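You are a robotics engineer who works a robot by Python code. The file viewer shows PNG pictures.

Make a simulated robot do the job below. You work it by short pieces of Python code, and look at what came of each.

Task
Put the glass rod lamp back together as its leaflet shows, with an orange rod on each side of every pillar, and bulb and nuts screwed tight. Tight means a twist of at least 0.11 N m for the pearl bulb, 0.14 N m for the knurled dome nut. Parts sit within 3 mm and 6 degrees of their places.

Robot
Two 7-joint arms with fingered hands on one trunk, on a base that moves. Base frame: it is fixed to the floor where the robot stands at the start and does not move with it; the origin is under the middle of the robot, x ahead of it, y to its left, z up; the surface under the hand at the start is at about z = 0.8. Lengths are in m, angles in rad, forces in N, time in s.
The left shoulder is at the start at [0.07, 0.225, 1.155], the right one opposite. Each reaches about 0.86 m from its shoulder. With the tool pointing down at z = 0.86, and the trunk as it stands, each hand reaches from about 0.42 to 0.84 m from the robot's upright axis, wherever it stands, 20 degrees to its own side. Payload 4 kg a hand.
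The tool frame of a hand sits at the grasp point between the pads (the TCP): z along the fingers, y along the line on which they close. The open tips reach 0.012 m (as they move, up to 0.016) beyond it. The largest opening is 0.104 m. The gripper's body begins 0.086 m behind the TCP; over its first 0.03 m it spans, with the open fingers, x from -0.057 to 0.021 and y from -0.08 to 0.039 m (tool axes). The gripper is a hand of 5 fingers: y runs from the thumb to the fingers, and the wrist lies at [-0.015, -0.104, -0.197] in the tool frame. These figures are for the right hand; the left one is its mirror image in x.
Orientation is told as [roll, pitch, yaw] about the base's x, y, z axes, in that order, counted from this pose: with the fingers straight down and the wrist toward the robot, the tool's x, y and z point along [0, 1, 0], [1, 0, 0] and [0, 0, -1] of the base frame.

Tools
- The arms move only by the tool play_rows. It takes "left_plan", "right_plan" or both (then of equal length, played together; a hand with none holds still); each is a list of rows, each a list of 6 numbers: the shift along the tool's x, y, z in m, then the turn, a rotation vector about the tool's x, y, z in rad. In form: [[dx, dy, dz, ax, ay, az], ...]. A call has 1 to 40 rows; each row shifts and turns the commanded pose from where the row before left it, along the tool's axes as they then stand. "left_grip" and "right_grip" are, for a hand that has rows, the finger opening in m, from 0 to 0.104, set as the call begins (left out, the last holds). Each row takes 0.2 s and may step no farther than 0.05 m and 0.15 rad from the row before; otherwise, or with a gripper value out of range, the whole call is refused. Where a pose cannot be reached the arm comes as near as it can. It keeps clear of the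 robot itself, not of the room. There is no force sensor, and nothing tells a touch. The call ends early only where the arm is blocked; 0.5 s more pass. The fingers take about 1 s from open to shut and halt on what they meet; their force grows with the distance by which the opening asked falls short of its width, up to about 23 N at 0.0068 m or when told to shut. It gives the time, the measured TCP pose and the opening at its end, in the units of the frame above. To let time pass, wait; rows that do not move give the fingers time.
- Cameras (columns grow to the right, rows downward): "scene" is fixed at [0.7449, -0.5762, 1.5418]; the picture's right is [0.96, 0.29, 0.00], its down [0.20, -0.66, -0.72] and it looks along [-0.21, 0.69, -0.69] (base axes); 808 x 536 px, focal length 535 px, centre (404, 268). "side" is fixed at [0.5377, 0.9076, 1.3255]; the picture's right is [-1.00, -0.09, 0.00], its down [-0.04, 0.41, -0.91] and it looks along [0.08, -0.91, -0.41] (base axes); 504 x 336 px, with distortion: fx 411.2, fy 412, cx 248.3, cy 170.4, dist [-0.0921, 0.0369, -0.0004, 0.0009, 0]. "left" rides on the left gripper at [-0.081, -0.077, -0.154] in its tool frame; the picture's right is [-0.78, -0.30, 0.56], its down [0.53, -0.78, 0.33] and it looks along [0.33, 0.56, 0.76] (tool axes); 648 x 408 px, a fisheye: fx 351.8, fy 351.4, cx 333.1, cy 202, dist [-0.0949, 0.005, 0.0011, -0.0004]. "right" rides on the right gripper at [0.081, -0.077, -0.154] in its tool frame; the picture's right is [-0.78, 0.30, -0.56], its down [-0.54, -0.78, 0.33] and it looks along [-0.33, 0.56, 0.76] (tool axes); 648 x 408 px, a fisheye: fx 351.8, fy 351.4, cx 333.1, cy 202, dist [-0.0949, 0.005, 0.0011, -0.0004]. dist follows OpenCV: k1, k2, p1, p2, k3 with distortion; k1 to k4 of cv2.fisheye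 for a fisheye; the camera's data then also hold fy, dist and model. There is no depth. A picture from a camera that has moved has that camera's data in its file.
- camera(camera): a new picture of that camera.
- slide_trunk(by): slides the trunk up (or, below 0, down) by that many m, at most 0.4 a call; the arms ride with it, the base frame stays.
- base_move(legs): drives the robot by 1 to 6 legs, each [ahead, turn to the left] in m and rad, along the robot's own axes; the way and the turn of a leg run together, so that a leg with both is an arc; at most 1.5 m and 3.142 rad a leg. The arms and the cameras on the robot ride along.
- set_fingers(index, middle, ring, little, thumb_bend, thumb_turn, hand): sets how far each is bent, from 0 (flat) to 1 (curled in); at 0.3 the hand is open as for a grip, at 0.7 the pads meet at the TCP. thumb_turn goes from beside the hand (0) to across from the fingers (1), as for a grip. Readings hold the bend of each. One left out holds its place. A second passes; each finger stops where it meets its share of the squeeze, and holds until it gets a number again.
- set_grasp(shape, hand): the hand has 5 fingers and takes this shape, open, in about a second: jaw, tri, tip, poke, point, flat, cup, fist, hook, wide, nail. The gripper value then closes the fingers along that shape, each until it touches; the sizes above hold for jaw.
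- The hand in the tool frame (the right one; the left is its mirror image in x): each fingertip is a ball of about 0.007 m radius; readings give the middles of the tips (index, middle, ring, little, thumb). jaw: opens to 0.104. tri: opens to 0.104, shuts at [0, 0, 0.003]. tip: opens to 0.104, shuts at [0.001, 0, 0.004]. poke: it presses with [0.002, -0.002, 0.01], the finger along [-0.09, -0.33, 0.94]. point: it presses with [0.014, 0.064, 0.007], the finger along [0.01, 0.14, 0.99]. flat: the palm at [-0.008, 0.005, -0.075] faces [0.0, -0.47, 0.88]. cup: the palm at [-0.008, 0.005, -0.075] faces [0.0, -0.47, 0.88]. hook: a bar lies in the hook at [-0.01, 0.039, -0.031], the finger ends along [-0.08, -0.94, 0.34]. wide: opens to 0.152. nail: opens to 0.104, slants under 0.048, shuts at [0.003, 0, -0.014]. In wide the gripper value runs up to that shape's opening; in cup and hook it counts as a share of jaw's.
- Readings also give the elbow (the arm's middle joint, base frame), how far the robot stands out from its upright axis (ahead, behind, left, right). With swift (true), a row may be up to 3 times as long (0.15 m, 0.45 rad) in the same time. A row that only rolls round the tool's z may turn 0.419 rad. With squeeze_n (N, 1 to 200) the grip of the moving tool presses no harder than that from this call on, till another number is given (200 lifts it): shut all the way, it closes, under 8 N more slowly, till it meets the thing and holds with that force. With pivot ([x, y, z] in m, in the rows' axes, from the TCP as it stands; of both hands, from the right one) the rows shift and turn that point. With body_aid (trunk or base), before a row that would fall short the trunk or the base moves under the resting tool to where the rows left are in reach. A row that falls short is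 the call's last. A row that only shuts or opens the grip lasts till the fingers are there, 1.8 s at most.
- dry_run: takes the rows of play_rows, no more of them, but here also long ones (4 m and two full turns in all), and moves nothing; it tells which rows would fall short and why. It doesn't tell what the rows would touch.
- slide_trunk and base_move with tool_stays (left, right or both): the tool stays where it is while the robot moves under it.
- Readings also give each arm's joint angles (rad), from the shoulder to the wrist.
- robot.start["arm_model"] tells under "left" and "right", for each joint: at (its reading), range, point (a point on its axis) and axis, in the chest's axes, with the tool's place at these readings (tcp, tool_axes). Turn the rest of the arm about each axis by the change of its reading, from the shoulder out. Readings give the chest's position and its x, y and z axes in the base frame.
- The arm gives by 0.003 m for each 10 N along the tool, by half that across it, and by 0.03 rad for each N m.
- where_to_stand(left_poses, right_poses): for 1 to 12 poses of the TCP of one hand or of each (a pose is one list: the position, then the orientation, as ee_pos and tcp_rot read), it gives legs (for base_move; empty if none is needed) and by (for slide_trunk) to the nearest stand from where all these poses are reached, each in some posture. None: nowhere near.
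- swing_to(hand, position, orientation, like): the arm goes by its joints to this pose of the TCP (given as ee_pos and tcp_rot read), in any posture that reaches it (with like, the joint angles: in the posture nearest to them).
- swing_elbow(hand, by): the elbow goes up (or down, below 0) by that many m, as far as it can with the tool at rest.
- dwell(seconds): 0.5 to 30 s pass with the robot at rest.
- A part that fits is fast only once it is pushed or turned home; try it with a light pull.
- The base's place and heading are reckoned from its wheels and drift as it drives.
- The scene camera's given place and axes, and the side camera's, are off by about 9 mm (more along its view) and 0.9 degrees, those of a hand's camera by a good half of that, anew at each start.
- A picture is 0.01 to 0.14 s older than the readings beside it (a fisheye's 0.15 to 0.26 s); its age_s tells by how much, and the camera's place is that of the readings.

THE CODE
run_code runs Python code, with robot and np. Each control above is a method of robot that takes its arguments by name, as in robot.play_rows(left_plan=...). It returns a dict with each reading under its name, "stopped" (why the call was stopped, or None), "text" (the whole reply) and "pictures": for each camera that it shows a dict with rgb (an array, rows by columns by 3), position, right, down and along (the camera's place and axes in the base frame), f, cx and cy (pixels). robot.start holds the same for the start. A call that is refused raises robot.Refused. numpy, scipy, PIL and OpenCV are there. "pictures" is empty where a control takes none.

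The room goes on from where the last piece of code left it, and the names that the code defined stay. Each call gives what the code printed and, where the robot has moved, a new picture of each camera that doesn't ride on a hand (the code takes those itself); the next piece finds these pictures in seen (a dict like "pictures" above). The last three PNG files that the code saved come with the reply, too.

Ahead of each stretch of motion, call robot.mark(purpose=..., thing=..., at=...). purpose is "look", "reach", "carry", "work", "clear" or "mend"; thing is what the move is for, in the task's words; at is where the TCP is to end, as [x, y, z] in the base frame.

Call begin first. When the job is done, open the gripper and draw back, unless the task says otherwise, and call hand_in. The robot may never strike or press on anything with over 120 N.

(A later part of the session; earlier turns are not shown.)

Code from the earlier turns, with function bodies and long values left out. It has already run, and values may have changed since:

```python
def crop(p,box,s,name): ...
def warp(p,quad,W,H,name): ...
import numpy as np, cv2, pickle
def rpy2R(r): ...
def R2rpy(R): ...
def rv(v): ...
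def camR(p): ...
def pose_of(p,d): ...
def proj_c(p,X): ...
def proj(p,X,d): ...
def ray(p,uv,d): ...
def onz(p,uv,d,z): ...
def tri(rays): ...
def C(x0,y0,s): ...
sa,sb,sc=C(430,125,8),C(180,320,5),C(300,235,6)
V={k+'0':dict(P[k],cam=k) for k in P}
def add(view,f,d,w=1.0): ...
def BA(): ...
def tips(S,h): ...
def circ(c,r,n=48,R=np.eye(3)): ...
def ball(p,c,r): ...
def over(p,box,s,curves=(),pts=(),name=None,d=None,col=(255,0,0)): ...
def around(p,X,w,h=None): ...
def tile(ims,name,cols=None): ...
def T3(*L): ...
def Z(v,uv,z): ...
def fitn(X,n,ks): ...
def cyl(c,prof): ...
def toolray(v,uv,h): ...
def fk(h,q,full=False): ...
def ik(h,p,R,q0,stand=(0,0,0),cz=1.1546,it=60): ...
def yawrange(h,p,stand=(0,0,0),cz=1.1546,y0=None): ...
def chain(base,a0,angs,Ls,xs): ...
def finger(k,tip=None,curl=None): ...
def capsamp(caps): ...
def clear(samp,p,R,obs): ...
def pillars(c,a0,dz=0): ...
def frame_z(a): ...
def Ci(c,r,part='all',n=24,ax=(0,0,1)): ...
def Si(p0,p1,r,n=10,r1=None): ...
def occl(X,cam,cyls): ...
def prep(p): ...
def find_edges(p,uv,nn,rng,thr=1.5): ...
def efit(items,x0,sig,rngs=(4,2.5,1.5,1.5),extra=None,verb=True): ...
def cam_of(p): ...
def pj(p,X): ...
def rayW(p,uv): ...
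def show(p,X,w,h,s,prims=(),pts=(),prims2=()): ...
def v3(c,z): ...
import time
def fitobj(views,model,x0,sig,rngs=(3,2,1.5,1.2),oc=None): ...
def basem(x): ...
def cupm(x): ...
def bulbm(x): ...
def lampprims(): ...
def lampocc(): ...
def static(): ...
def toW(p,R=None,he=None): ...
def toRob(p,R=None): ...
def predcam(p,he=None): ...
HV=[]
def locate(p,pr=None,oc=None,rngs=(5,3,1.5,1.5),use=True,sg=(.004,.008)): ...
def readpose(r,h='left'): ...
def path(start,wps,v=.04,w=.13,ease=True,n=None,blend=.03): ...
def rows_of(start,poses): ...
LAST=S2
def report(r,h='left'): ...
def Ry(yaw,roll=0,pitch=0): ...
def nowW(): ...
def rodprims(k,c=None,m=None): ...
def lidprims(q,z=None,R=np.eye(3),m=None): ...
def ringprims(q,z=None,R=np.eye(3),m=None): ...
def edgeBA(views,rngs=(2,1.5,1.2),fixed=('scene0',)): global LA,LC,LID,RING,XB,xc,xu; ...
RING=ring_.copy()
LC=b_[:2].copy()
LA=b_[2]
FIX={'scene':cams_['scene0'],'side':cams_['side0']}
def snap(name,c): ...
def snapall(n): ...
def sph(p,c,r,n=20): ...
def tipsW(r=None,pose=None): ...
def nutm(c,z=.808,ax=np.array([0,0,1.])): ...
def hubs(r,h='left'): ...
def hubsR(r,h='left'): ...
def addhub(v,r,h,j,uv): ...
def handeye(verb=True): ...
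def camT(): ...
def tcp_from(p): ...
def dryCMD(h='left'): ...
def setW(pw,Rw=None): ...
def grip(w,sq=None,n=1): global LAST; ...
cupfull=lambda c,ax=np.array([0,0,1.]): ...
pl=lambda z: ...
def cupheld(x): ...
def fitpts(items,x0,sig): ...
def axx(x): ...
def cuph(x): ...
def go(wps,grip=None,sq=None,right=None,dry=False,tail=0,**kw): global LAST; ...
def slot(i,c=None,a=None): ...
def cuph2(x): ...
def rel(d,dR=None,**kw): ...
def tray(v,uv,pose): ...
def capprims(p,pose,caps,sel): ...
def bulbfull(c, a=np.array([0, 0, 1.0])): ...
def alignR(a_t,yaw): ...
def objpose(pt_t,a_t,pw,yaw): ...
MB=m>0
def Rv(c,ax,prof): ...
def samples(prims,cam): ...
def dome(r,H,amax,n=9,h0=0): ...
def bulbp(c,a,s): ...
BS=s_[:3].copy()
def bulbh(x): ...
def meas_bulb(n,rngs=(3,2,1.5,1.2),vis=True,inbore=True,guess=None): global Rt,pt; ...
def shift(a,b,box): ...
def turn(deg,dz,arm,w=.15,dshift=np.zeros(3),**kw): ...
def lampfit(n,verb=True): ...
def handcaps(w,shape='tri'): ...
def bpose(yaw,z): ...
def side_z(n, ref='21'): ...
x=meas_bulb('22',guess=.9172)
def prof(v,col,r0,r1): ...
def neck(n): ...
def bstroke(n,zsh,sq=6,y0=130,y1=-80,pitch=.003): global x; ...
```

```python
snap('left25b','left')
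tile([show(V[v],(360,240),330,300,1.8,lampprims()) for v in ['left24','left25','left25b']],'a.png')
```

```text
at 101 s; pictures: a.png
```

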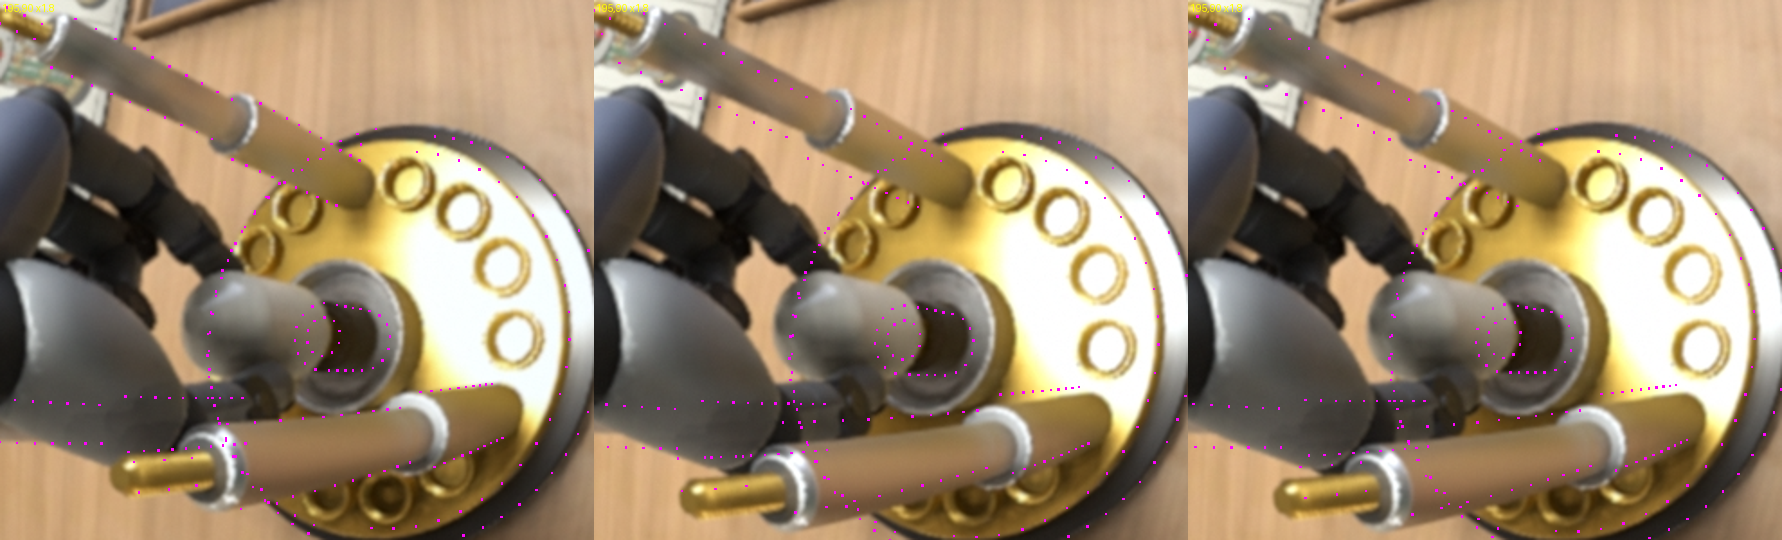

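```python
snap('scene25b','scene'); snap('side25b','side')
tile([show(V[v],v3(LC,.90),120,140,4,lampprims()) for v in ['scene24','scene25b','side24','side25b']],'a.png')
print(V['left25b']['position'],V['left25b']['along'],V['left24']['position'],V['left24']['along'],V['left25']['position'],V['left25']['along'])
```

```text
[0.5675 0.3842 1.0514] [ 0.5014 -0.4304 -0.7506] [0.5671 0.3852 1.0533] [ 0.4999 -0.4299 -0.7519] [0.5675 0.3842 1.0514] [ 0.5014 -0.4304 -0.7506]
at 101 s; pictures: a.png
```

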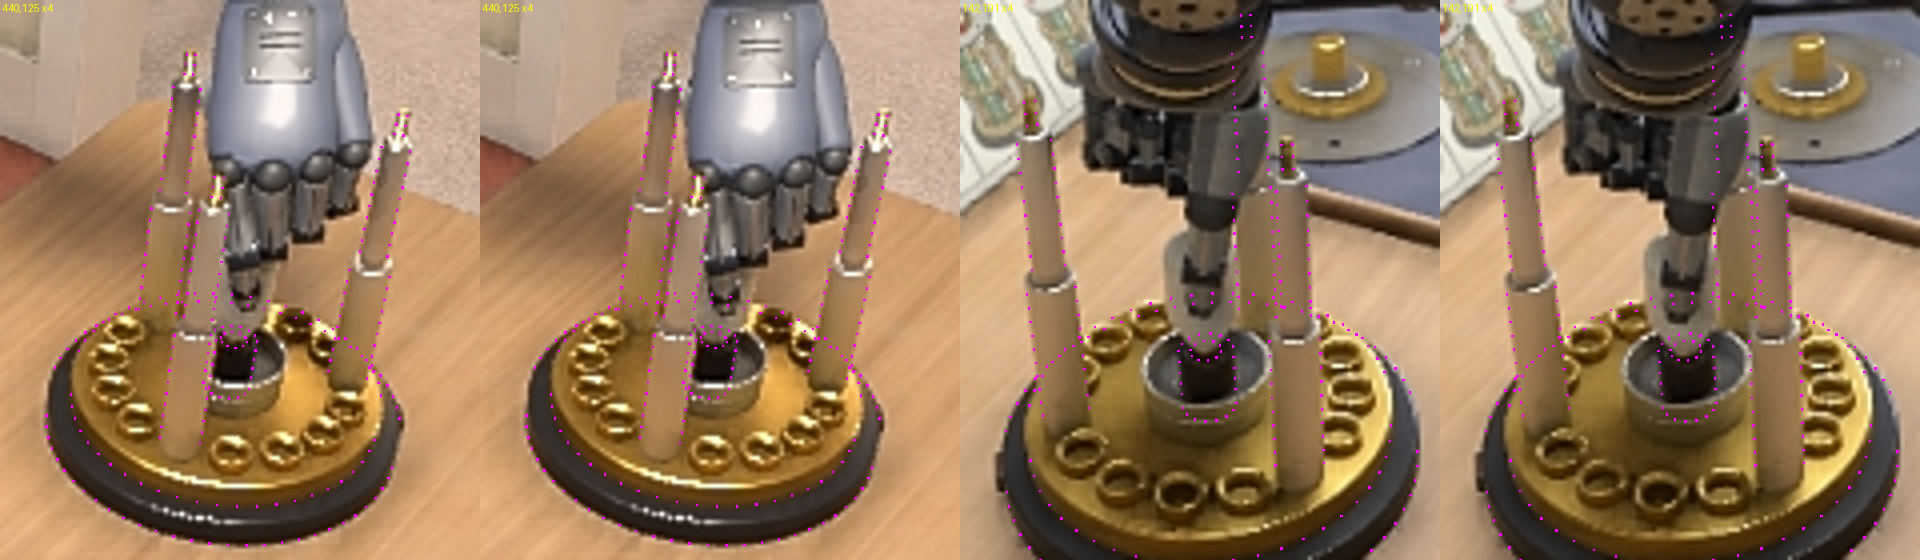

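```python
HV[:]=[p for p in HV if p is not V['left25']]
r=robot.dwell(seconds=.5); LAST=r; report(r); snapall('25c')
grip(.039,n=2); snapall('25d')
def relpose(a,b,mask):
    """camera motion between two close hand pictures, from dense flow on the lamp's deck plane and pillars (2D similarity as a check)"""
    A_,B_=[cv2.GaussianBlur(cv2.cvtColor(V[v]['rgb'],cv2.COLOR_RGB2GRAY).astype(np.float32),(0,0),1) for v in (a,b)]
    W_=np.eye(2,3,dtype=np.float32); cc,W_=cv2.findTransformECC(A_,B_,W_,cv2.MOTION_EUCLIDEAN,(3,80,1e-6),(~mask).astype(np.uint8),1)
    return round(1000*float(np.arctan2(W_[1,0],W_[0,0])),2),np.round(W_@[333,270,1]-[333,270],2),round(cc,4)
Mk=cv2.dilate(MB.astype(np.uint8),np.ones((25,25)))>0; yy,xx_=np.mgrid[:408,:648]; Mk|=np.hypot(xx_-333,yy-202)>320
print(relpose('left25c','left25d',Mk))
for n in ['25c','25d']:
    p=V['left'+n]; p['mask']=MB; locate(p,rngs=(5,3,2,1.5),sg=(.003,.003),use=(n=='25d')); a,b=tcp_from(p); print(a,np.degrees(R2rpy(b)),neck(n))
tile([show(V[v],(335,265),150,150,4) for v in ['left24','left25c','left25d']],'a.png')
```

```text
t=101.2 stop=None left W=[0.6704 0.3409 0.9073] rpy=[  6.1   3.1 -79.1] w=0.0266 err=[ 1.  -0.8 -0.4 -5.9 -1.9  8.7] q=[1.059, 1.433, -1.419, 1.086, 2.311, -1.049, -1.604]
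t=102.7 stop=None left W=[0.6699 0.3405 0.9066] rpy=[  5.9   3.4 -79. ] w=0.0391 err=[ 0.5 -1.2 -1.1 -2.5  1.8 10.9] q=[1.061, 1.429, -1.419, 1.086, 2.306, -1.049, -1.6]
  tips [[-0.0003, 0.0273, 0.0041], [0.008, -0.0032, -0.0483], [0.0247, -0.0061, -0.0574], [0.0372, -0.0083, -0.0629], [0.0003, -0.0278, 0.0029]] [0.55, 0.93, 0.96, 0.97, 0.56, 1.0]
(-1.18, array([-0.56, -0.26]), 0.9874)
  fit [(199, 0.31)]
[0.6698 0.3411 0.9071] [  6.0487   3.1701 -79.0504] 279.83
  fit [(194, 0.32)]
[0.6703 0.3402 0.906 ] [  5.9056   3.4028 -79.0806] 273.0
at 103 s; pictures: scene, side, a.png
```

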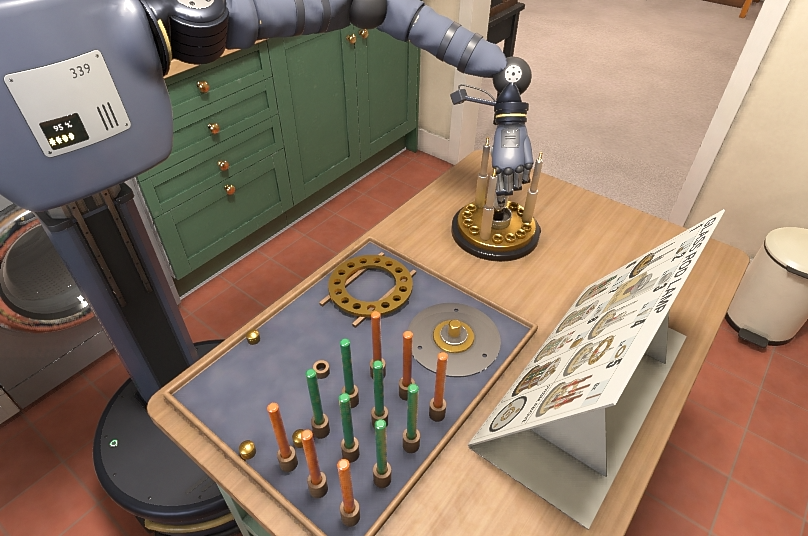

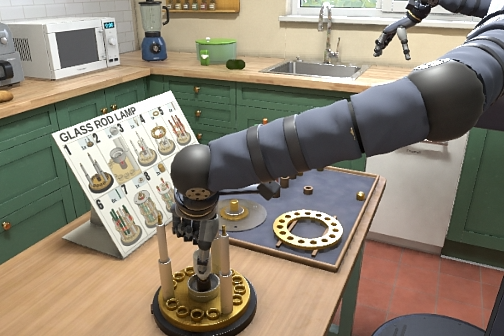

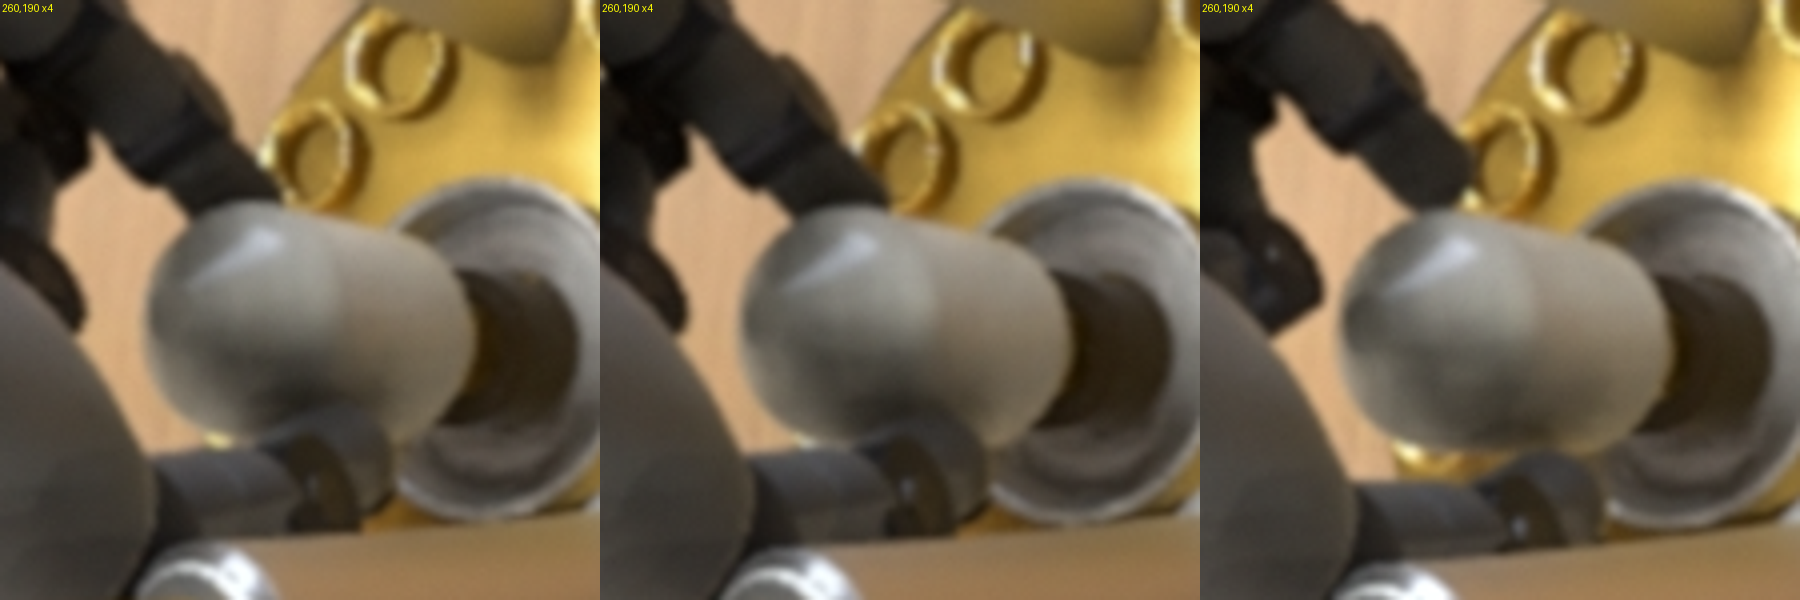

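```python
def neck(n):
    a=V['side'+n]['rgb'][276:284,202:205,2].mean(1).astype(float); i=int(np.argmax(a<45)); hi=a[max(i-2,0)]
    return round(float(276+i-1+np.clip(a[i-1]/hi,0,1)+np.clip(a[i]/hi,0,1)*(a[i]>8)),2)
z=.9120-.008
go([bpose(y,z) for y in np.linspace(-80,100,19)[1:]],w=.14,tail=1); snapall('26a')
grip(0,10,n=2); snapall('26b')
def bturn(n,y0,y1,dz=0):
    global z
    z+=dz; go([bpose(y,z) for y in np.linspace(y0,y1,8)[1:]],w=.12,tail=1); snapall(n); lampfit(n)
    p=V['left'+n]; p['mask']=MB; locate(p,rngs=(5,3,2,1.5),sg=(.003,.003),use=False); a,b=tcp_from(p); print(a,np.degrees(R2rpy(b)),'neck',neck(n),prof('side'+n,203,274,284),LAST['left_fingertips'][0],LAST['left_fingertips'][4])
print(neck('26a'),neck('26b'),prof('side26b',203,274,284))
bturn('26',100,60,-.0003)
```

```text
t=108.0 stop=None left W=[0.671  0.343  0.9078] rpy=[  5.9   3.5 100.7] w=0.0392 err=[ 0.5 -0.8 -0.1 -0.2 -2.7  5.3] q=[1.136, 1.145, -1.337, 1.166, 1.065, -1.784, 2.192]
t=109.7 stop=None left W=[0.6711 0.3428 0.9073] rpy=[  5.9   3.5 100.5] w=0.0274 err=[ 0.6 -1.  -0.6 -0.2 -2.7  3.3] q=[1.136, 1.145, -1.337, 1.166, 1.065, -1.782, 2.19]
  tips [[-0.0001, 0.02, 0.0038], [0.0083, -0.003, -0.0559], [0.0247, -0.0071, -0.0628], [0.0358, -0.0068, -0.068], [0.0002, -0.0198, 0.0032]] [0.59, 0.99, 1.0, 1.0, 0.6, 1.0]
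279.9 279.88 [102  95  90  83  71  63   4   5  25  16]
t=111.6 stop=None left W=[0.673  0.3426 0.9061] rpy=[ 6.   3.3 60.5] w=0.0271 err=[ 2.  -0.6 -1.5  2.9 -1.6  2.3] q=[1.08, 1.326, -1.367, 1.489, 0.899, -1.478, 1.751]
lamp moved by [0.  0.1] mm -0.1 deg
  fit [(104, 0.27)]
[0.6713 0.3424 0.897 ] [ 6.2427  3.1922 60.5027] neck 279.96 [108  97  88  86  73  71   7   3  22  17] [-0.0001, 0.02, 0.0038] [0.0005, -0.0215, 0.003]
at 112 s; pictures: scene, side
```

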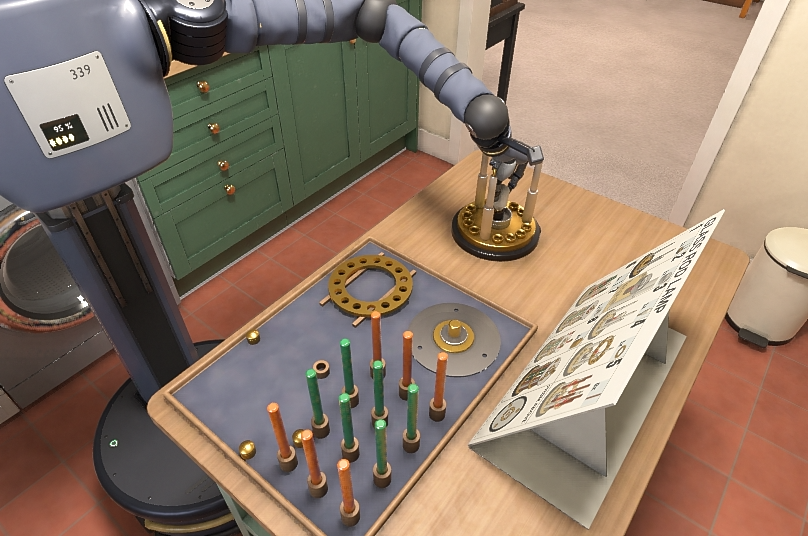

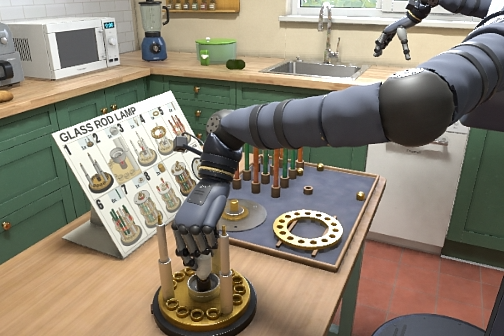

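```python
bturn('27',60,0,-.0004)
tile([show(V[v],(335,265),170,170,3) for v in ['left26b','left26','left27']],'a.png')
```

```text
t=114.1 stop=None left W=[0.6725 0.3423 0.9058] rpy=[6.  3.5 0.5] w=0.0271 err=[ 1.6  0.3 -1.4 -0.4 -0.5  2.5] q=[0.976, 1.566, -1.381, 1.625, 1.007, -0.759, 0.813]
lamp moved by [0.  0.1] mm -0.19 deg
  fit [(116, 0.31)]
[0.6708 0.3416 0.9062] [6.0773 3.3097 0.8502] neck 279.7 [116 103  91  89  79  55   7   4  25  16] [0.0003, 0.0192, 0.0031] [-0.0007, -0.0206, 0.0027]
at 114 s; pictures: scene, side, a.png
```

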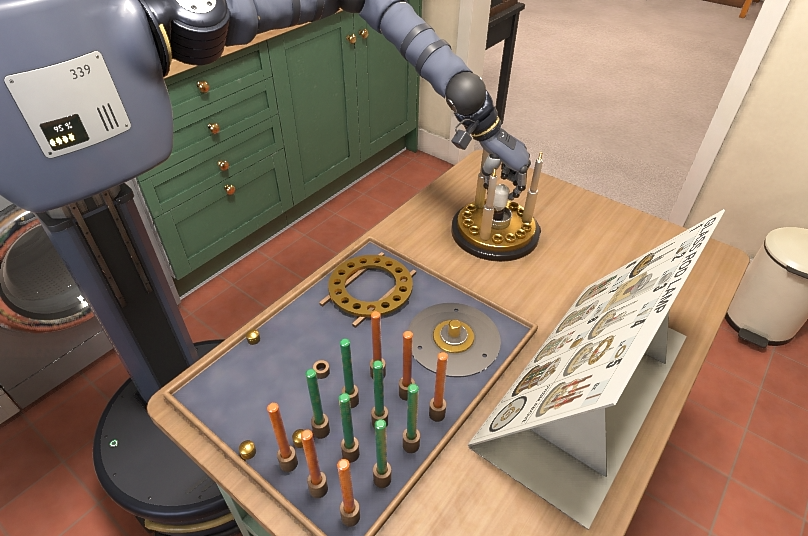

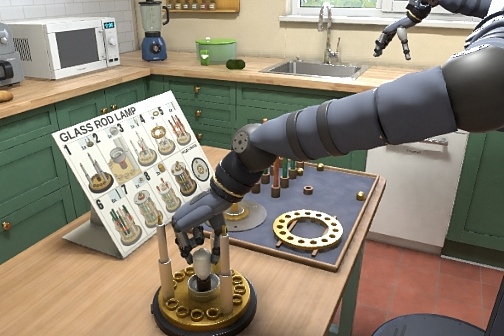

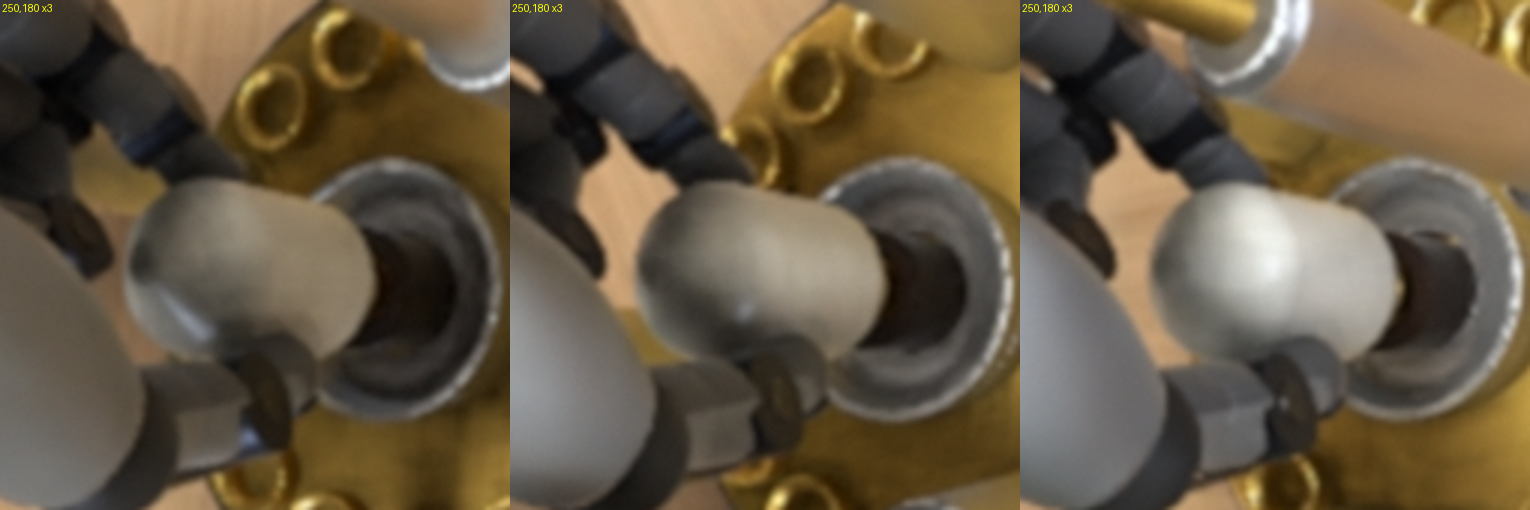

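```python
grip(0,18,n=2); snapall('28a')
go([bpose(y,z) for y in np.linspace(0,-30,5)[1:]],w=.09); snapall('28s'); print(LAST['left_fingertips'])
r=robot.dwell(seconds=.5); LAST=r; report(r); snapall('28'); lampfit('28'); print(neck('28'),prof('side28',203,274,284))
robot.mark(purpose='clear',thing='pearl bulb',at=[float(a) for a in toRob(v3(LC,1.05))])
grip(.040,n=2); snapall('28d')
print(relpose('left28','left28d',Mk))
for n in ['28','28d']:
    p=V['left'+n]; p['mask']=MB; locate(p,rngs=(5,3,2,1.5),sg=(.003,.003),use=(n=='28d')); a,b=tcp_from(p); print(a,np.degrees(R2rpy(b)),neck(n))
tile([show(V[v],(335,265),170,170,3) for v in ['left28a','left28','left28d']],'a.png')
```

```text
t=114.7 stop=None left W=[0.6716 0.3437 0.9063] rpy=[5.9 3.5 0.5] w=0.0254 err=[ 0.7  1.7 -0.9 -2.4 -0.5  2.6] q=[0.976, 1.566, -1.381, 1.625, 1.007, -0.757, 0.813]
  tips [[0.0003, 0.0192, 0.0031], [0.0082, -0.0018, -0.0581], [0.0253, -0.0041, -0.0667], [0.0367, -0.0046, -0.07], [0.0001, -0.0211, 0.002]] [0.61, 1.0, 1.0, 1.0, 0.6, 1.0]
t=116.3 stop=None left W=[0.6711 0.3437 0.9061] rpy=[  6.3   3.3 -29.3] w=0.0244 err=[ 0.7  2.  -1.1  2.6 -4.7  4.8] q=[0.946, 1.592, -1.375, 1.506, 1.602, -0.548, -0.178]
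[[0.0003, 0.0192, 0.0031], [0.0082, -0.002, -0.0584], [0.0253, -0.0041, -0.0667], [0.0367, -0.0046, -0.07], [-0.001, -0.0204, 0.0031]]
t=116.8 stop=None left W=[0.6711 0.3436 0.9061] rpy=[  6.3   3.3 -29.3] w=0.0244 err=[ 0.7  1.9 -1.1  2.6 -4.7  4.8] q=[0.946, 1.592, -1.375, 1.506, 1.6, -0.548, -0.176]
lamp moved by [0.1 0.1] mm -0.19 deg
279.94 [115 106  91  90  83  63  14   3  23  16]
t=118.5 stop=None left W=[0.6722 0.3414 0.9052] rpy=[  6.2   3.3 -29.2] w=0.0409 err=[ 1.8 -0.3 -2.   0.9 -3.7  6.9] q=[0.948, 1.588, -1.374, 1.504, 1.6, -0.552, -0.175]
  tips [[-0.0003, 0.0265, 0.0034], [0.0089, -0.0045, -0.0469], [0.0249, -0.0068, -0.0564], [0.0367, -0.0077, -0.0618], [0.0006, -0.0284, 0.0036]] [0.54, 0.93, 0.95, 0.96, 0.54, 1.0]
(2.93, array([0.34, 0.97]), 0.9869)
  fit [(136, 0.24)]
[0.6703 0.3412 0.9059] [  6.3675   3.18   -29.2568] 279.94
  fit [(131, 0.21)]
[0.6718 0.3403 0.9055] [  6.2666   3.1968 -29.1279] 279.93
at 119 s; pictures: scene, side, a.png
```

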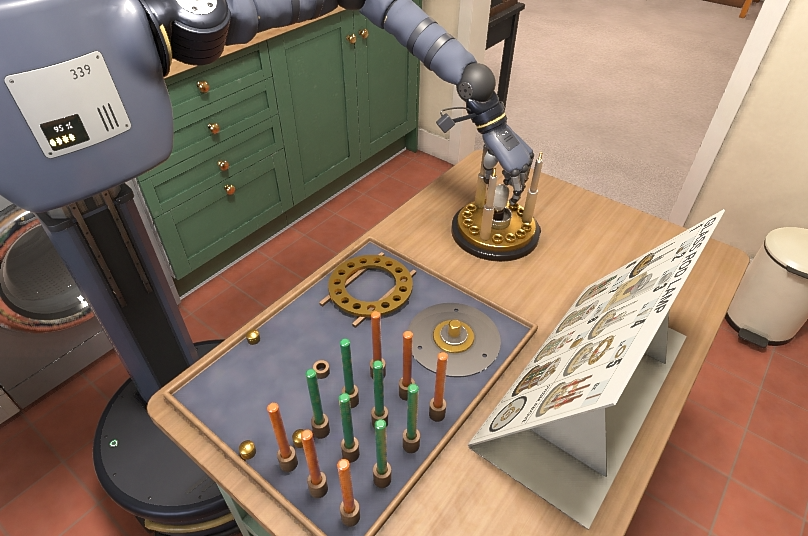

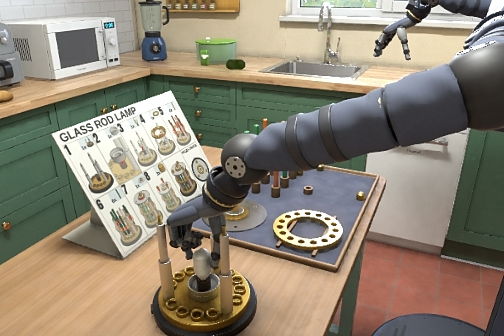

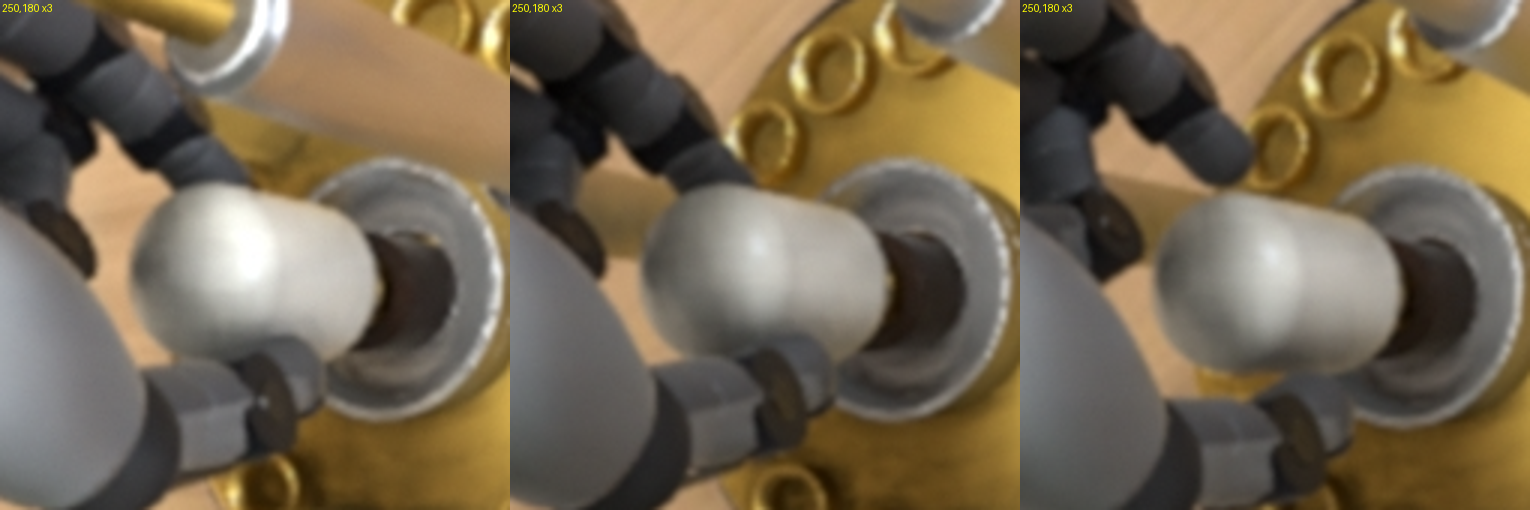

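```python
ps=V['side28d']; u=ps['W'][0][:2]-LC; u/=np.linalg.norm(u)
for r_,z_ in [(.0068,.8628),(.008,.8628),(.012,.8628),(.0075,.8648)]: print(r_,z_,pj(ps,v3(LC+r_*u,z_)))
def bulbz(n,g):
    p=V['left'+n]; p['mask']=MB
    if 'cov' not in p: locate(p,rngs=(5,3,2,1.5),sg=(.003,.003),use=False)
    V['tmp']=dict(p,mask=None); out=[]
    for v in ['tmp','side'+n,'scene'+n]:
        zz,sd=efit([(V[v],(lambda x,p=V[v]:(*cam_of(p),bulbp(v3(LC+x[1:3],x[0]),np.array([0,0,1.]),BS))),lampocc())],[g,0,0],[.002,.0002,.0002],(2.5,1.5,1.2),verb=False); out.append(round(zz[0],4))
    return out
for n,g in [('20',.9186),('21',.9186),('22',.9169),('23',.9152),('24',.9135),('25c',.912),('25d',.912),('26a',.912),('26b',.912),('27',.912),('28',.912),('28d',.912)]: print(n,bulbz(n,g))
tile([show(V['side'+n],v3(LC,.89),36,48,10) for n in ['19','20','27','28d']],'a.png')
```

```text
0.0068 0.8628 [[203.7135 281.1972]]
0.008 0.8628 [[203.7444 281.6314]]
0.012 0.8628 [[203.848  283.0881]]
0.0075 0.8648 [[203.6673 280.5474]]
20 [np.float64(0.9198), np.float64(0.9187), np.float64(0.9171)]
21 [np.float64(0.9183), np.float64(0.919), np.float64(0.9182)]
22 [np.float64(0.9164), np.float64(0.9161), np.float64(0.9178)]
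23 [np.float64(0.9149), np.float64(0.9151), np.float64(0.9124)]
24 [np.float64(0.9137), np.float64(0.9124), np.float64(0.913)]
25c [np.float64(0.9117), np.float64(0.9112), np.float64(0.9096)]
25d [np.float64(0.9115), np.float64(0.9107), np.float64(0.9119)]
  fit [(93, 0.32)]
26a [np.float64(0.9125), np.float64(0.9117), np.float64(0.9107)]
  fit [(92, 0.29)]
26b [np.float64(0.9111), np.float64(0.9112), np.float64(0.9113)]
27 [np.float64(0.911), np.float64(0.9105), np.float64(0.9113)]
28 [np.float64(0.9109), np.float64(0.9117), np.float64(0.9099)]
28d [np.float64(0.9107), np.float64(0.9104), np.float64(0.9098)]
at 119 s; pictures: a.png
```

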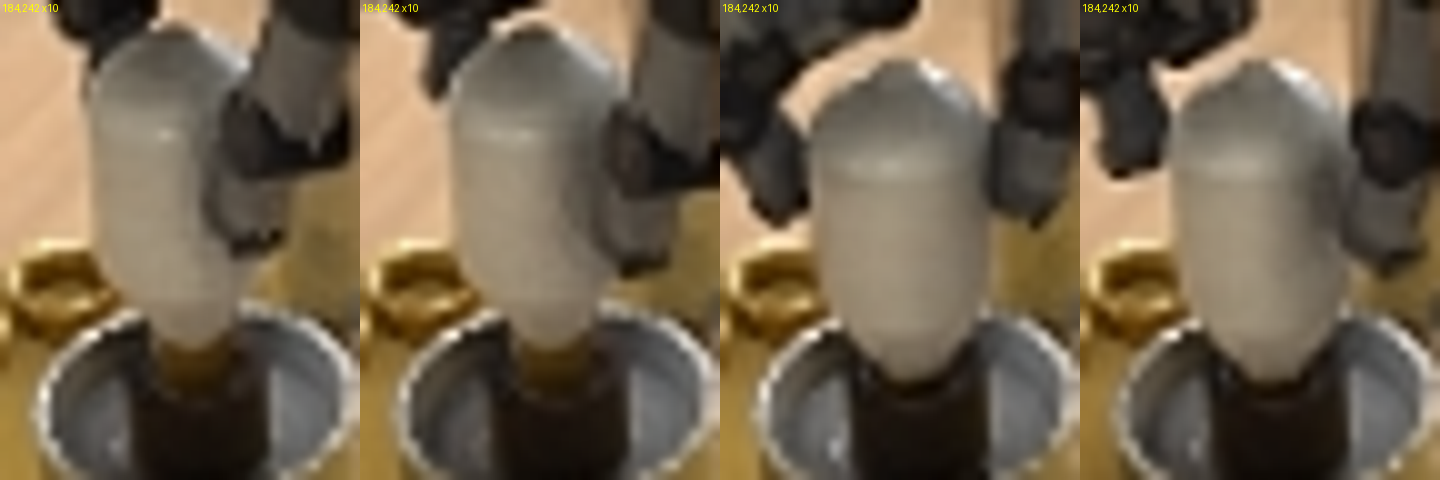

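```python
robot.mark(purpose='work',thing='pearl bulb',at=[float(a) for a in toRob(v3(LC,.907))])
z=.9108-.008
go([bpose(y,z) for y in np.linspace(-30,120,16)[1:]],w=.14)
grip(0,14,n=2)
for n,y0,y1 in [('29',120,80),('30',80,30),('31',30,-30)]:
    z-=.0002; go([bpose(y,z) for y in np.linspace(y0,y1,6)[1:]],w=.14,tail=1); snapall(n); y=lampfit(n); print(neck(n),prof('side'+n,203,274,284))
    if abs(y[2]-LA)>.02: break
print(bulbz(n,.9105),bulbz('28',.9105))
for a in ['28']: print(shift(V['side'+a],V['side'+n],(194,244,212,256)),shift(V['side'+a],V['side'+n],(194,270,212,281)),shift(V['scene'+a],V['scene'+n],(495,200,507,211)))
tile([show(V['side'+k],v3(LC,.89),36,48,10) for k in ['28',n]]+[show(V['left'+k],(345,270),120,120,4) for k in ['28',n]],'a.png')
```

```text
t=122.9 stop=None left W=[0.6721 0.3438 0.9052] rpy=[  5.9   3.7 120.5] w=0.0409 err=[ 2.  -0.1 -1.5 -3.2 -3.6  3.2] q=[1.157, 1.056, -1.311, 0.951, 1.157, -1.873, 2.388]
t=124.6 stop=None left W=[0.6717 0.3439 0.9058] rpy=[  5.8   3.7 120.3] w=0.024 err=[ 1.6 -0.  -0.9 -1.3 -4.8 -0.7] q=[1.157, 1.058, -1.312, 0.953, 1.155, -1.873, 2.386]
  tips [[-0.0007, 0.02, 0.0037], [0.0089, -0.0041, -0.0541], [0.0252, -0.0085, -0.063], [0.0356, -0.0077, -0.0682], [-0.0004, -0.0197, 0.0026]] [0.59, 0.97, 1.0, 1.0, 0.6, 1.0]
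t=126.2 stop=None left W=[0.6713 0.344  0.9061] rpy=[ 6.2  3.5 80.9] w=0.0248 err=[ 0.5  0.5 -0.4  0.8  3.1  9.1] q=[1.112, 1.229, -1.356, 1.337, 0.976, -1.653, 1.977]
lamp moved by [0.1 0. ] mm -0.11 deg
279.99 [96 98 89 91 85 65 19  5 22 17]
t=128.3 stop=None left W=[0.6767 0.3376 0.9048] rpy=[ 5.4  3.3 30.4] w=0.024 err=[ 5.6 -5.  -1.5 -7.6 -7.1  1.5] q=[1.025, 1.454, -1.372, 1.614, 0.855, -1.134, 1.374]
lamp moved by [0.  0.1] mm -0.05 deg
280.08 [113 109  93  92  82  64  25   5  23  15]
t=130.7 stop=None left W=[0.6711 0.3328 0.9061] rpy=[  5.8   3.  -30. ] w=0.0128 err=[ 0.7 -8.8  0.  -7.4 -5.9 -5.7] q=[0.948, 1.583, -1.374, 1.513, 1.606, -0.546, -0.175]
lamp moved by [0.1 0.1] mm -0.11 deg
280.09 [111 108  92  91  80  60  27   7  22  16]
  fit [(128, 0.22)]
[np.float64(0.9118), np.float64(0.9099), np.float64(0.9116)] [np.float64(0.9108), np.float64(0.9115), np.float64(0.9094)]
None (array([0.08, 0.17]), 0.991) (array([-1.39,  1.57]), 0.844)
at 131 s; pictures: scene, side, a.png
```

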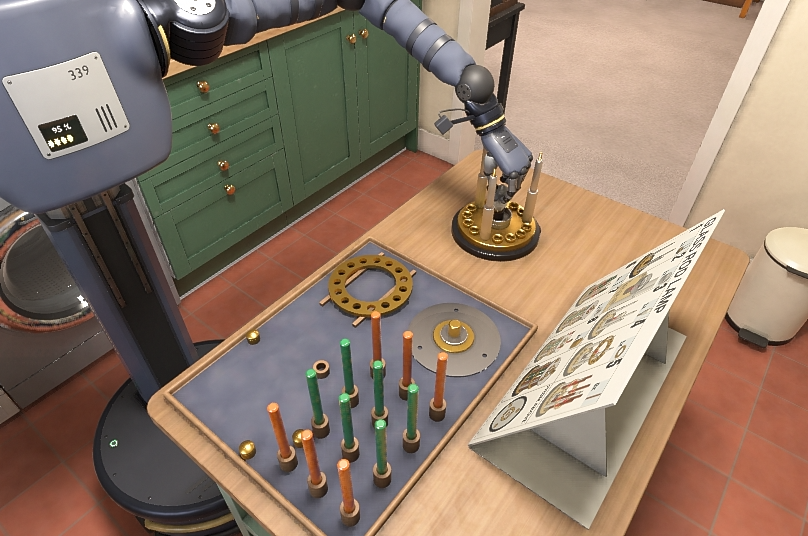

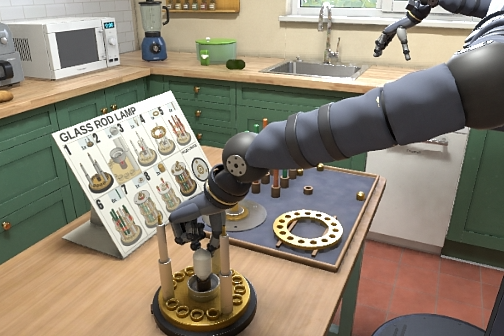

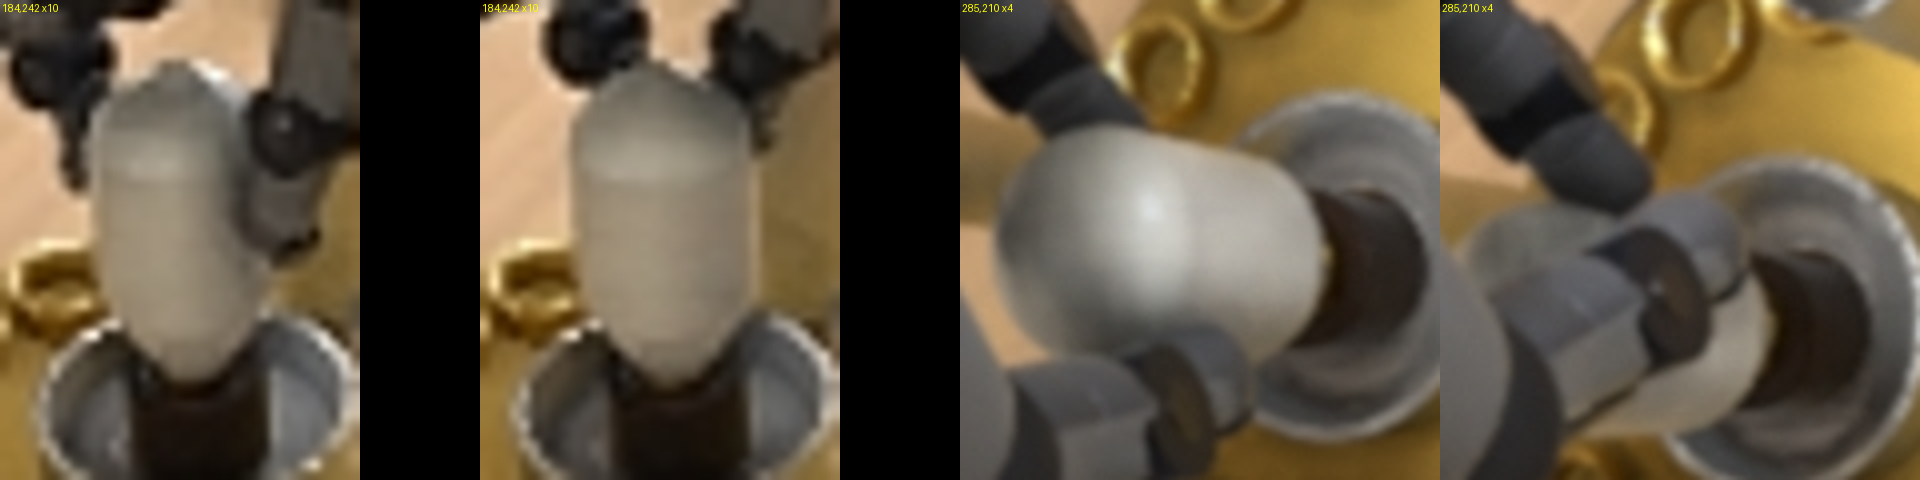

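```python
robot.mark(purpose='clear',thing='pearl bulb',at=[float(a) for a in toRob(v3(LC,1.05))])
grip(.044,n=2); snapall('32'); lampfit('32'); print(neck('32'),prof('side32',203,274,284),bulbz('32',.9105)); print(tcp_from(V['left32'])[0],nowW()[0])
print(dryCMD())
tile([show(V[v],v3(LC,.92),100,110,5) for v in ['scene32','side32']]+[show(V['left32'],(335,265),180,180,3)],'a.png')
```

```text
t=132.2 stop=None left W=[0.6732 0.3409 0.9042] rpy=[  6.    3.4 -29.3] w=0.0464 err=[ 2.8 -0.8 -1.9  0.1 -1.   6. ] q=[0.948, 1.583, -1.372, 1.499, 1.606, -0.553, -0.18]
  tips [[-0.0003, 0.0289, 0.0035], [0.0089, -0.0038, -0.0474], [0.0251, -0.0068, -0.0562], [0.0372, -0.0087, -0.0618], [-0.0002, -0.0308, 0.0028]] [0.53, 0.93, 0.95, 0.96, 0.52, 1.0]
lamp moved by [0.1 0.1] mm -0.17 deg
  fit [(137, 0.23)]
280.13 [112 109  93  92  82  62  31   6  24  15] [np.float64(0.9103), np.float64(0.9099), np.float64(0.9095)]
[0.6724 0.3387 0.905 ] [0.6704 0.3416 0.9061]
[ 0.0017 -0.0003 -0.0017]
at 132 s; pictures: scene, side, a.png
```

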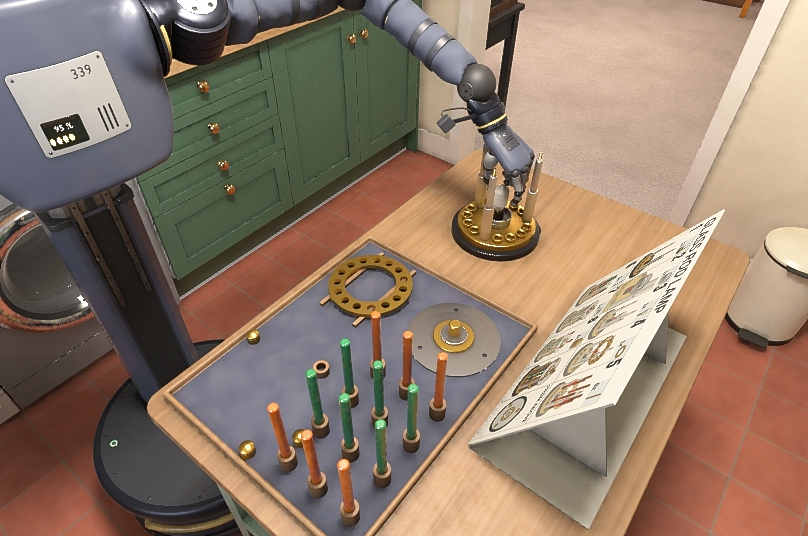

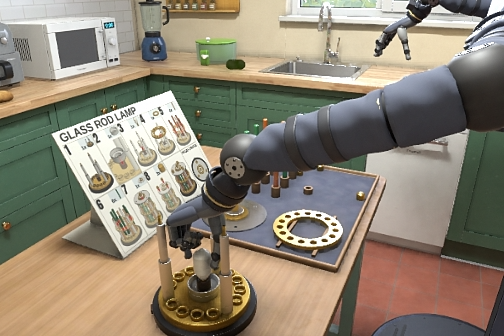

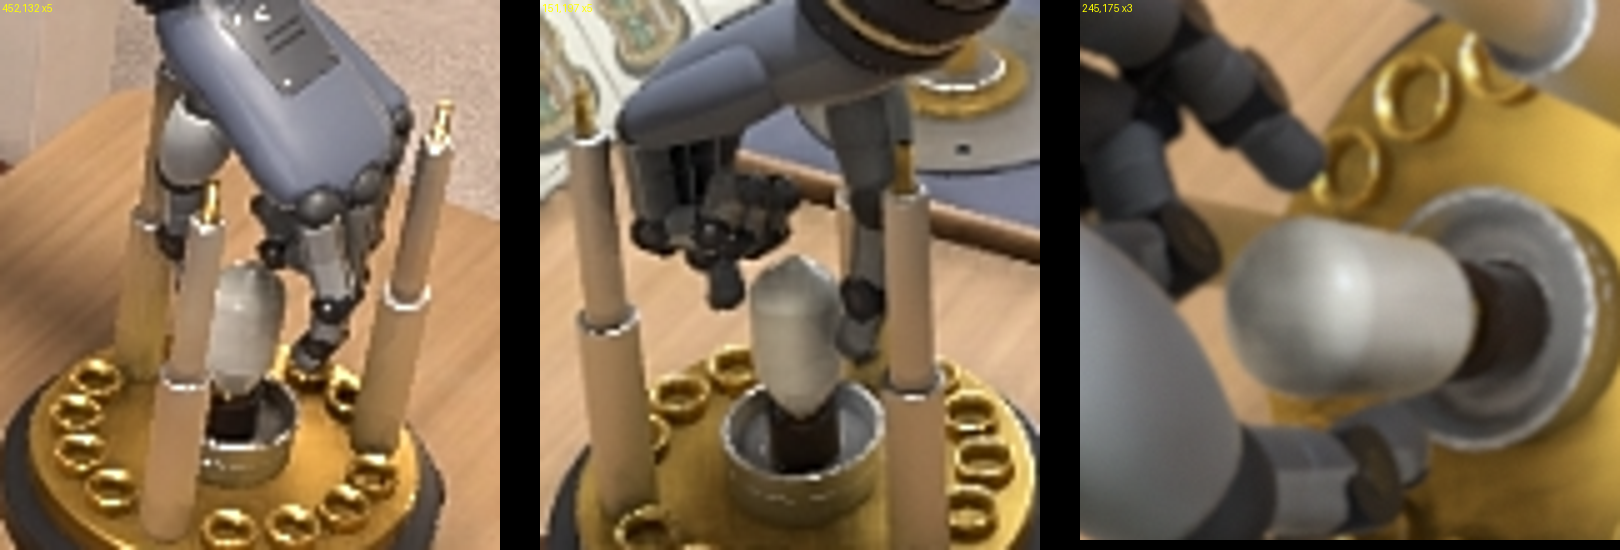

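```python
st=[onz(dict(V['scene0'],**dict(zip(['position','right','down','along'],[FIX['scene'][0],*FIX['scene'][1].T]))),sc(*uv),np.zeros(6),.816) for uv in [(686,213),(325,535),(490,107),(127,405)]]
e=np.array([np.cos(np.radians(69)),np.sin(np.radians(69))]); nrm=np.array([e[1],-e[0]])
print([(round((s_[:2]-RING[:2])@e,4),round((s_[:2]-RING[:2])@nrm,4)) for s_ in st])
obs=pillars(LC,LA)+[('bulb',*LC,.016,.915),('bulb',*LC,.008,.925)]
sps=[capsamp(handcaps(w,'tri')) for w in (.027,.042)]
for yaw in range(5,55,6):
    R=Ry(yaw); p=v3(LC,.919)-R@[.002,.064,0]; print(yaw,min(clear(sp,p,R,obs) for sp in sps))
setW([.6727,.3398,.9047]); p,R=nowW()
for yaw in (60,69):
    Rr=Ry(yaw); pr_=v3(RING,.824)-Rr@[.002,.064,0]
    go([(p+[0,0,.13],R),([.55,.2,1.04],Ry(20)),(pr_+[0,0,.10],Rr),(pr_,Rr)],dry=True)
```

```text
[(np.float64(0.0869), np.float64(0.0391)), (np.float64(-0.0908), np.float64(0.0395)), (np.float64(0.0864), np.float64(-0.0448)), (np.float64(-0.0899), np.float64(-0.0436))]
5 (-0.0092, 'l1', 'B')
11 (-0.0032, 'l1', 'B')
17 (0.0033, 'l1', 'B')
23 (0.0057, 'm2', 'bulb')
29 (0.0057, 'm2', 'bulb')
35 (0.0057, 'm2', 'bulb')
41 (0.0057, 'm2', 'bulb')
47 (0.0057, 'm2', 'bulb')
53 (0.0025, 'palm', 'A')
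  reset by [ 2.3 -1.8 -1.4]
20 rows every row is in reach
21 rows left hand would fall short: row 18 (row 18: joint 6, 7 at its end (1 is at the shoulder); short by 0.016 m and 0.052 rad; another posture of the arm reaches the last pose; with body_aid the robot looks for a place from which the rows are in reach)
at 132 s; pictures: scene, side
```

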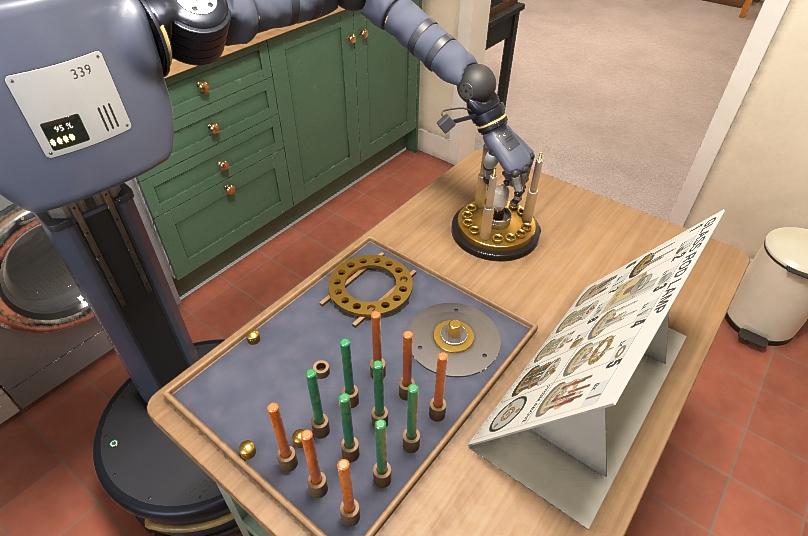

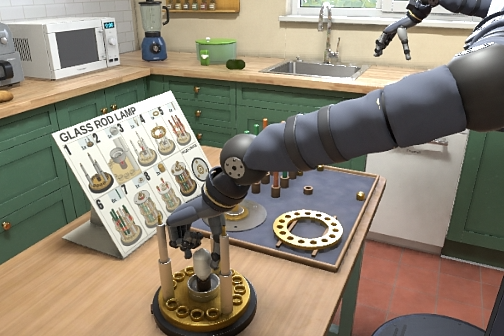

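```python
Rr=Ry(60); pr_=v3(RING,.824)-Rr@[.002,.064,0]
robot.mark(purpose='reach',thing='guide ring',at=[float(a) for a in toRob(pr_)])
r=go([(p+[-.002,.002,.03],R,.02),(p+[-.002,.002,.14],R),([.55,.2,1.04],Ry(20)),(pr_+[0,0,.12],Rr),(pr_+[0,0,.07],Rr)])
r=robot.set_grasp(shape='tri',hand='left'); LAST=r; print(r['left_fingertips'],r['left_bend'])
r=go([(pr_+[0,0,.03],Rr)],grip=.046,v=.012,tail=1); print(r['left_fingertips'],r['left_bend']); snapall('33')
p=V['left33']; print(locate(p,rngs=(5,3,2,1.5),sg=(.003,.003))); pt,Rt=tcp_from(p); print(pt,np.degrees(R2rpy(Rt)),nowW()[0])
show(p,(350,200),400,330,3,static()[0],prims2=[sph(p,t,.007) for t in tipsW(pose=(pt,Rt))[[0,1,4]]]).save('a.png')
```

```text
t=136.6 stop=None left W=[0.4444 0.0352 0.893 ] rpy=[-0.4 -0.1 60.3] w=0.0464 err=[ 2.1 -0.1 -1.  -2.2 -6.8  4.7] q=[1.354, 0.702, -1.836, 2.142, 1.117, -1.972, 3.012]
[[-0.0092, 0.058, 0.0032], [0.0091, 0.055, 0.0041], [0.0251, -0.0068, -0.0562], [0.0372, -0.0087, -0.0618], [-0.0009, -0.0589, 0.0014]] [0.31, 0.33, 0.95, 0.96, 0.33, 0.97]
t=139.2 stop=None left W=[0.4443 0.0351 0.8534] rpy=[-0.4 -0.1 60.2] w=0.0458 err=[ 1.9 -0.2 -0.6 -2.2 -6.8  2.7] q=[1.281, 0.681, -1.874, 2.075, 1.028, -1.913, 3.007]
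[[-0.009, 0.0298, 0.0043], [0.0079, 0.0298, 0.0041], [0.0251, -0.0068, -0.0562], [0.0364, -0.0076, -0.0622], [-0.0001, -0.0298, 0.0025]] [0.52, 0.52, 0.95, 0.96, 0.52, 1.0]
  fit [(250, 0.29)]
(array([ 0.0007, -0.001 , -0.0003,  0.0004, -0.0004, -0.0002]), array([0.0002, 0.0001, 0.0002, 0.0005, 0.0009, 0.0004]))
[0.4448 0.0349 0.8536] [-0.3924 -0.1198 60.307 ] [0.4424 0.0353 0.854 ]
at 139 s; pictures: scene, side, a.png
```

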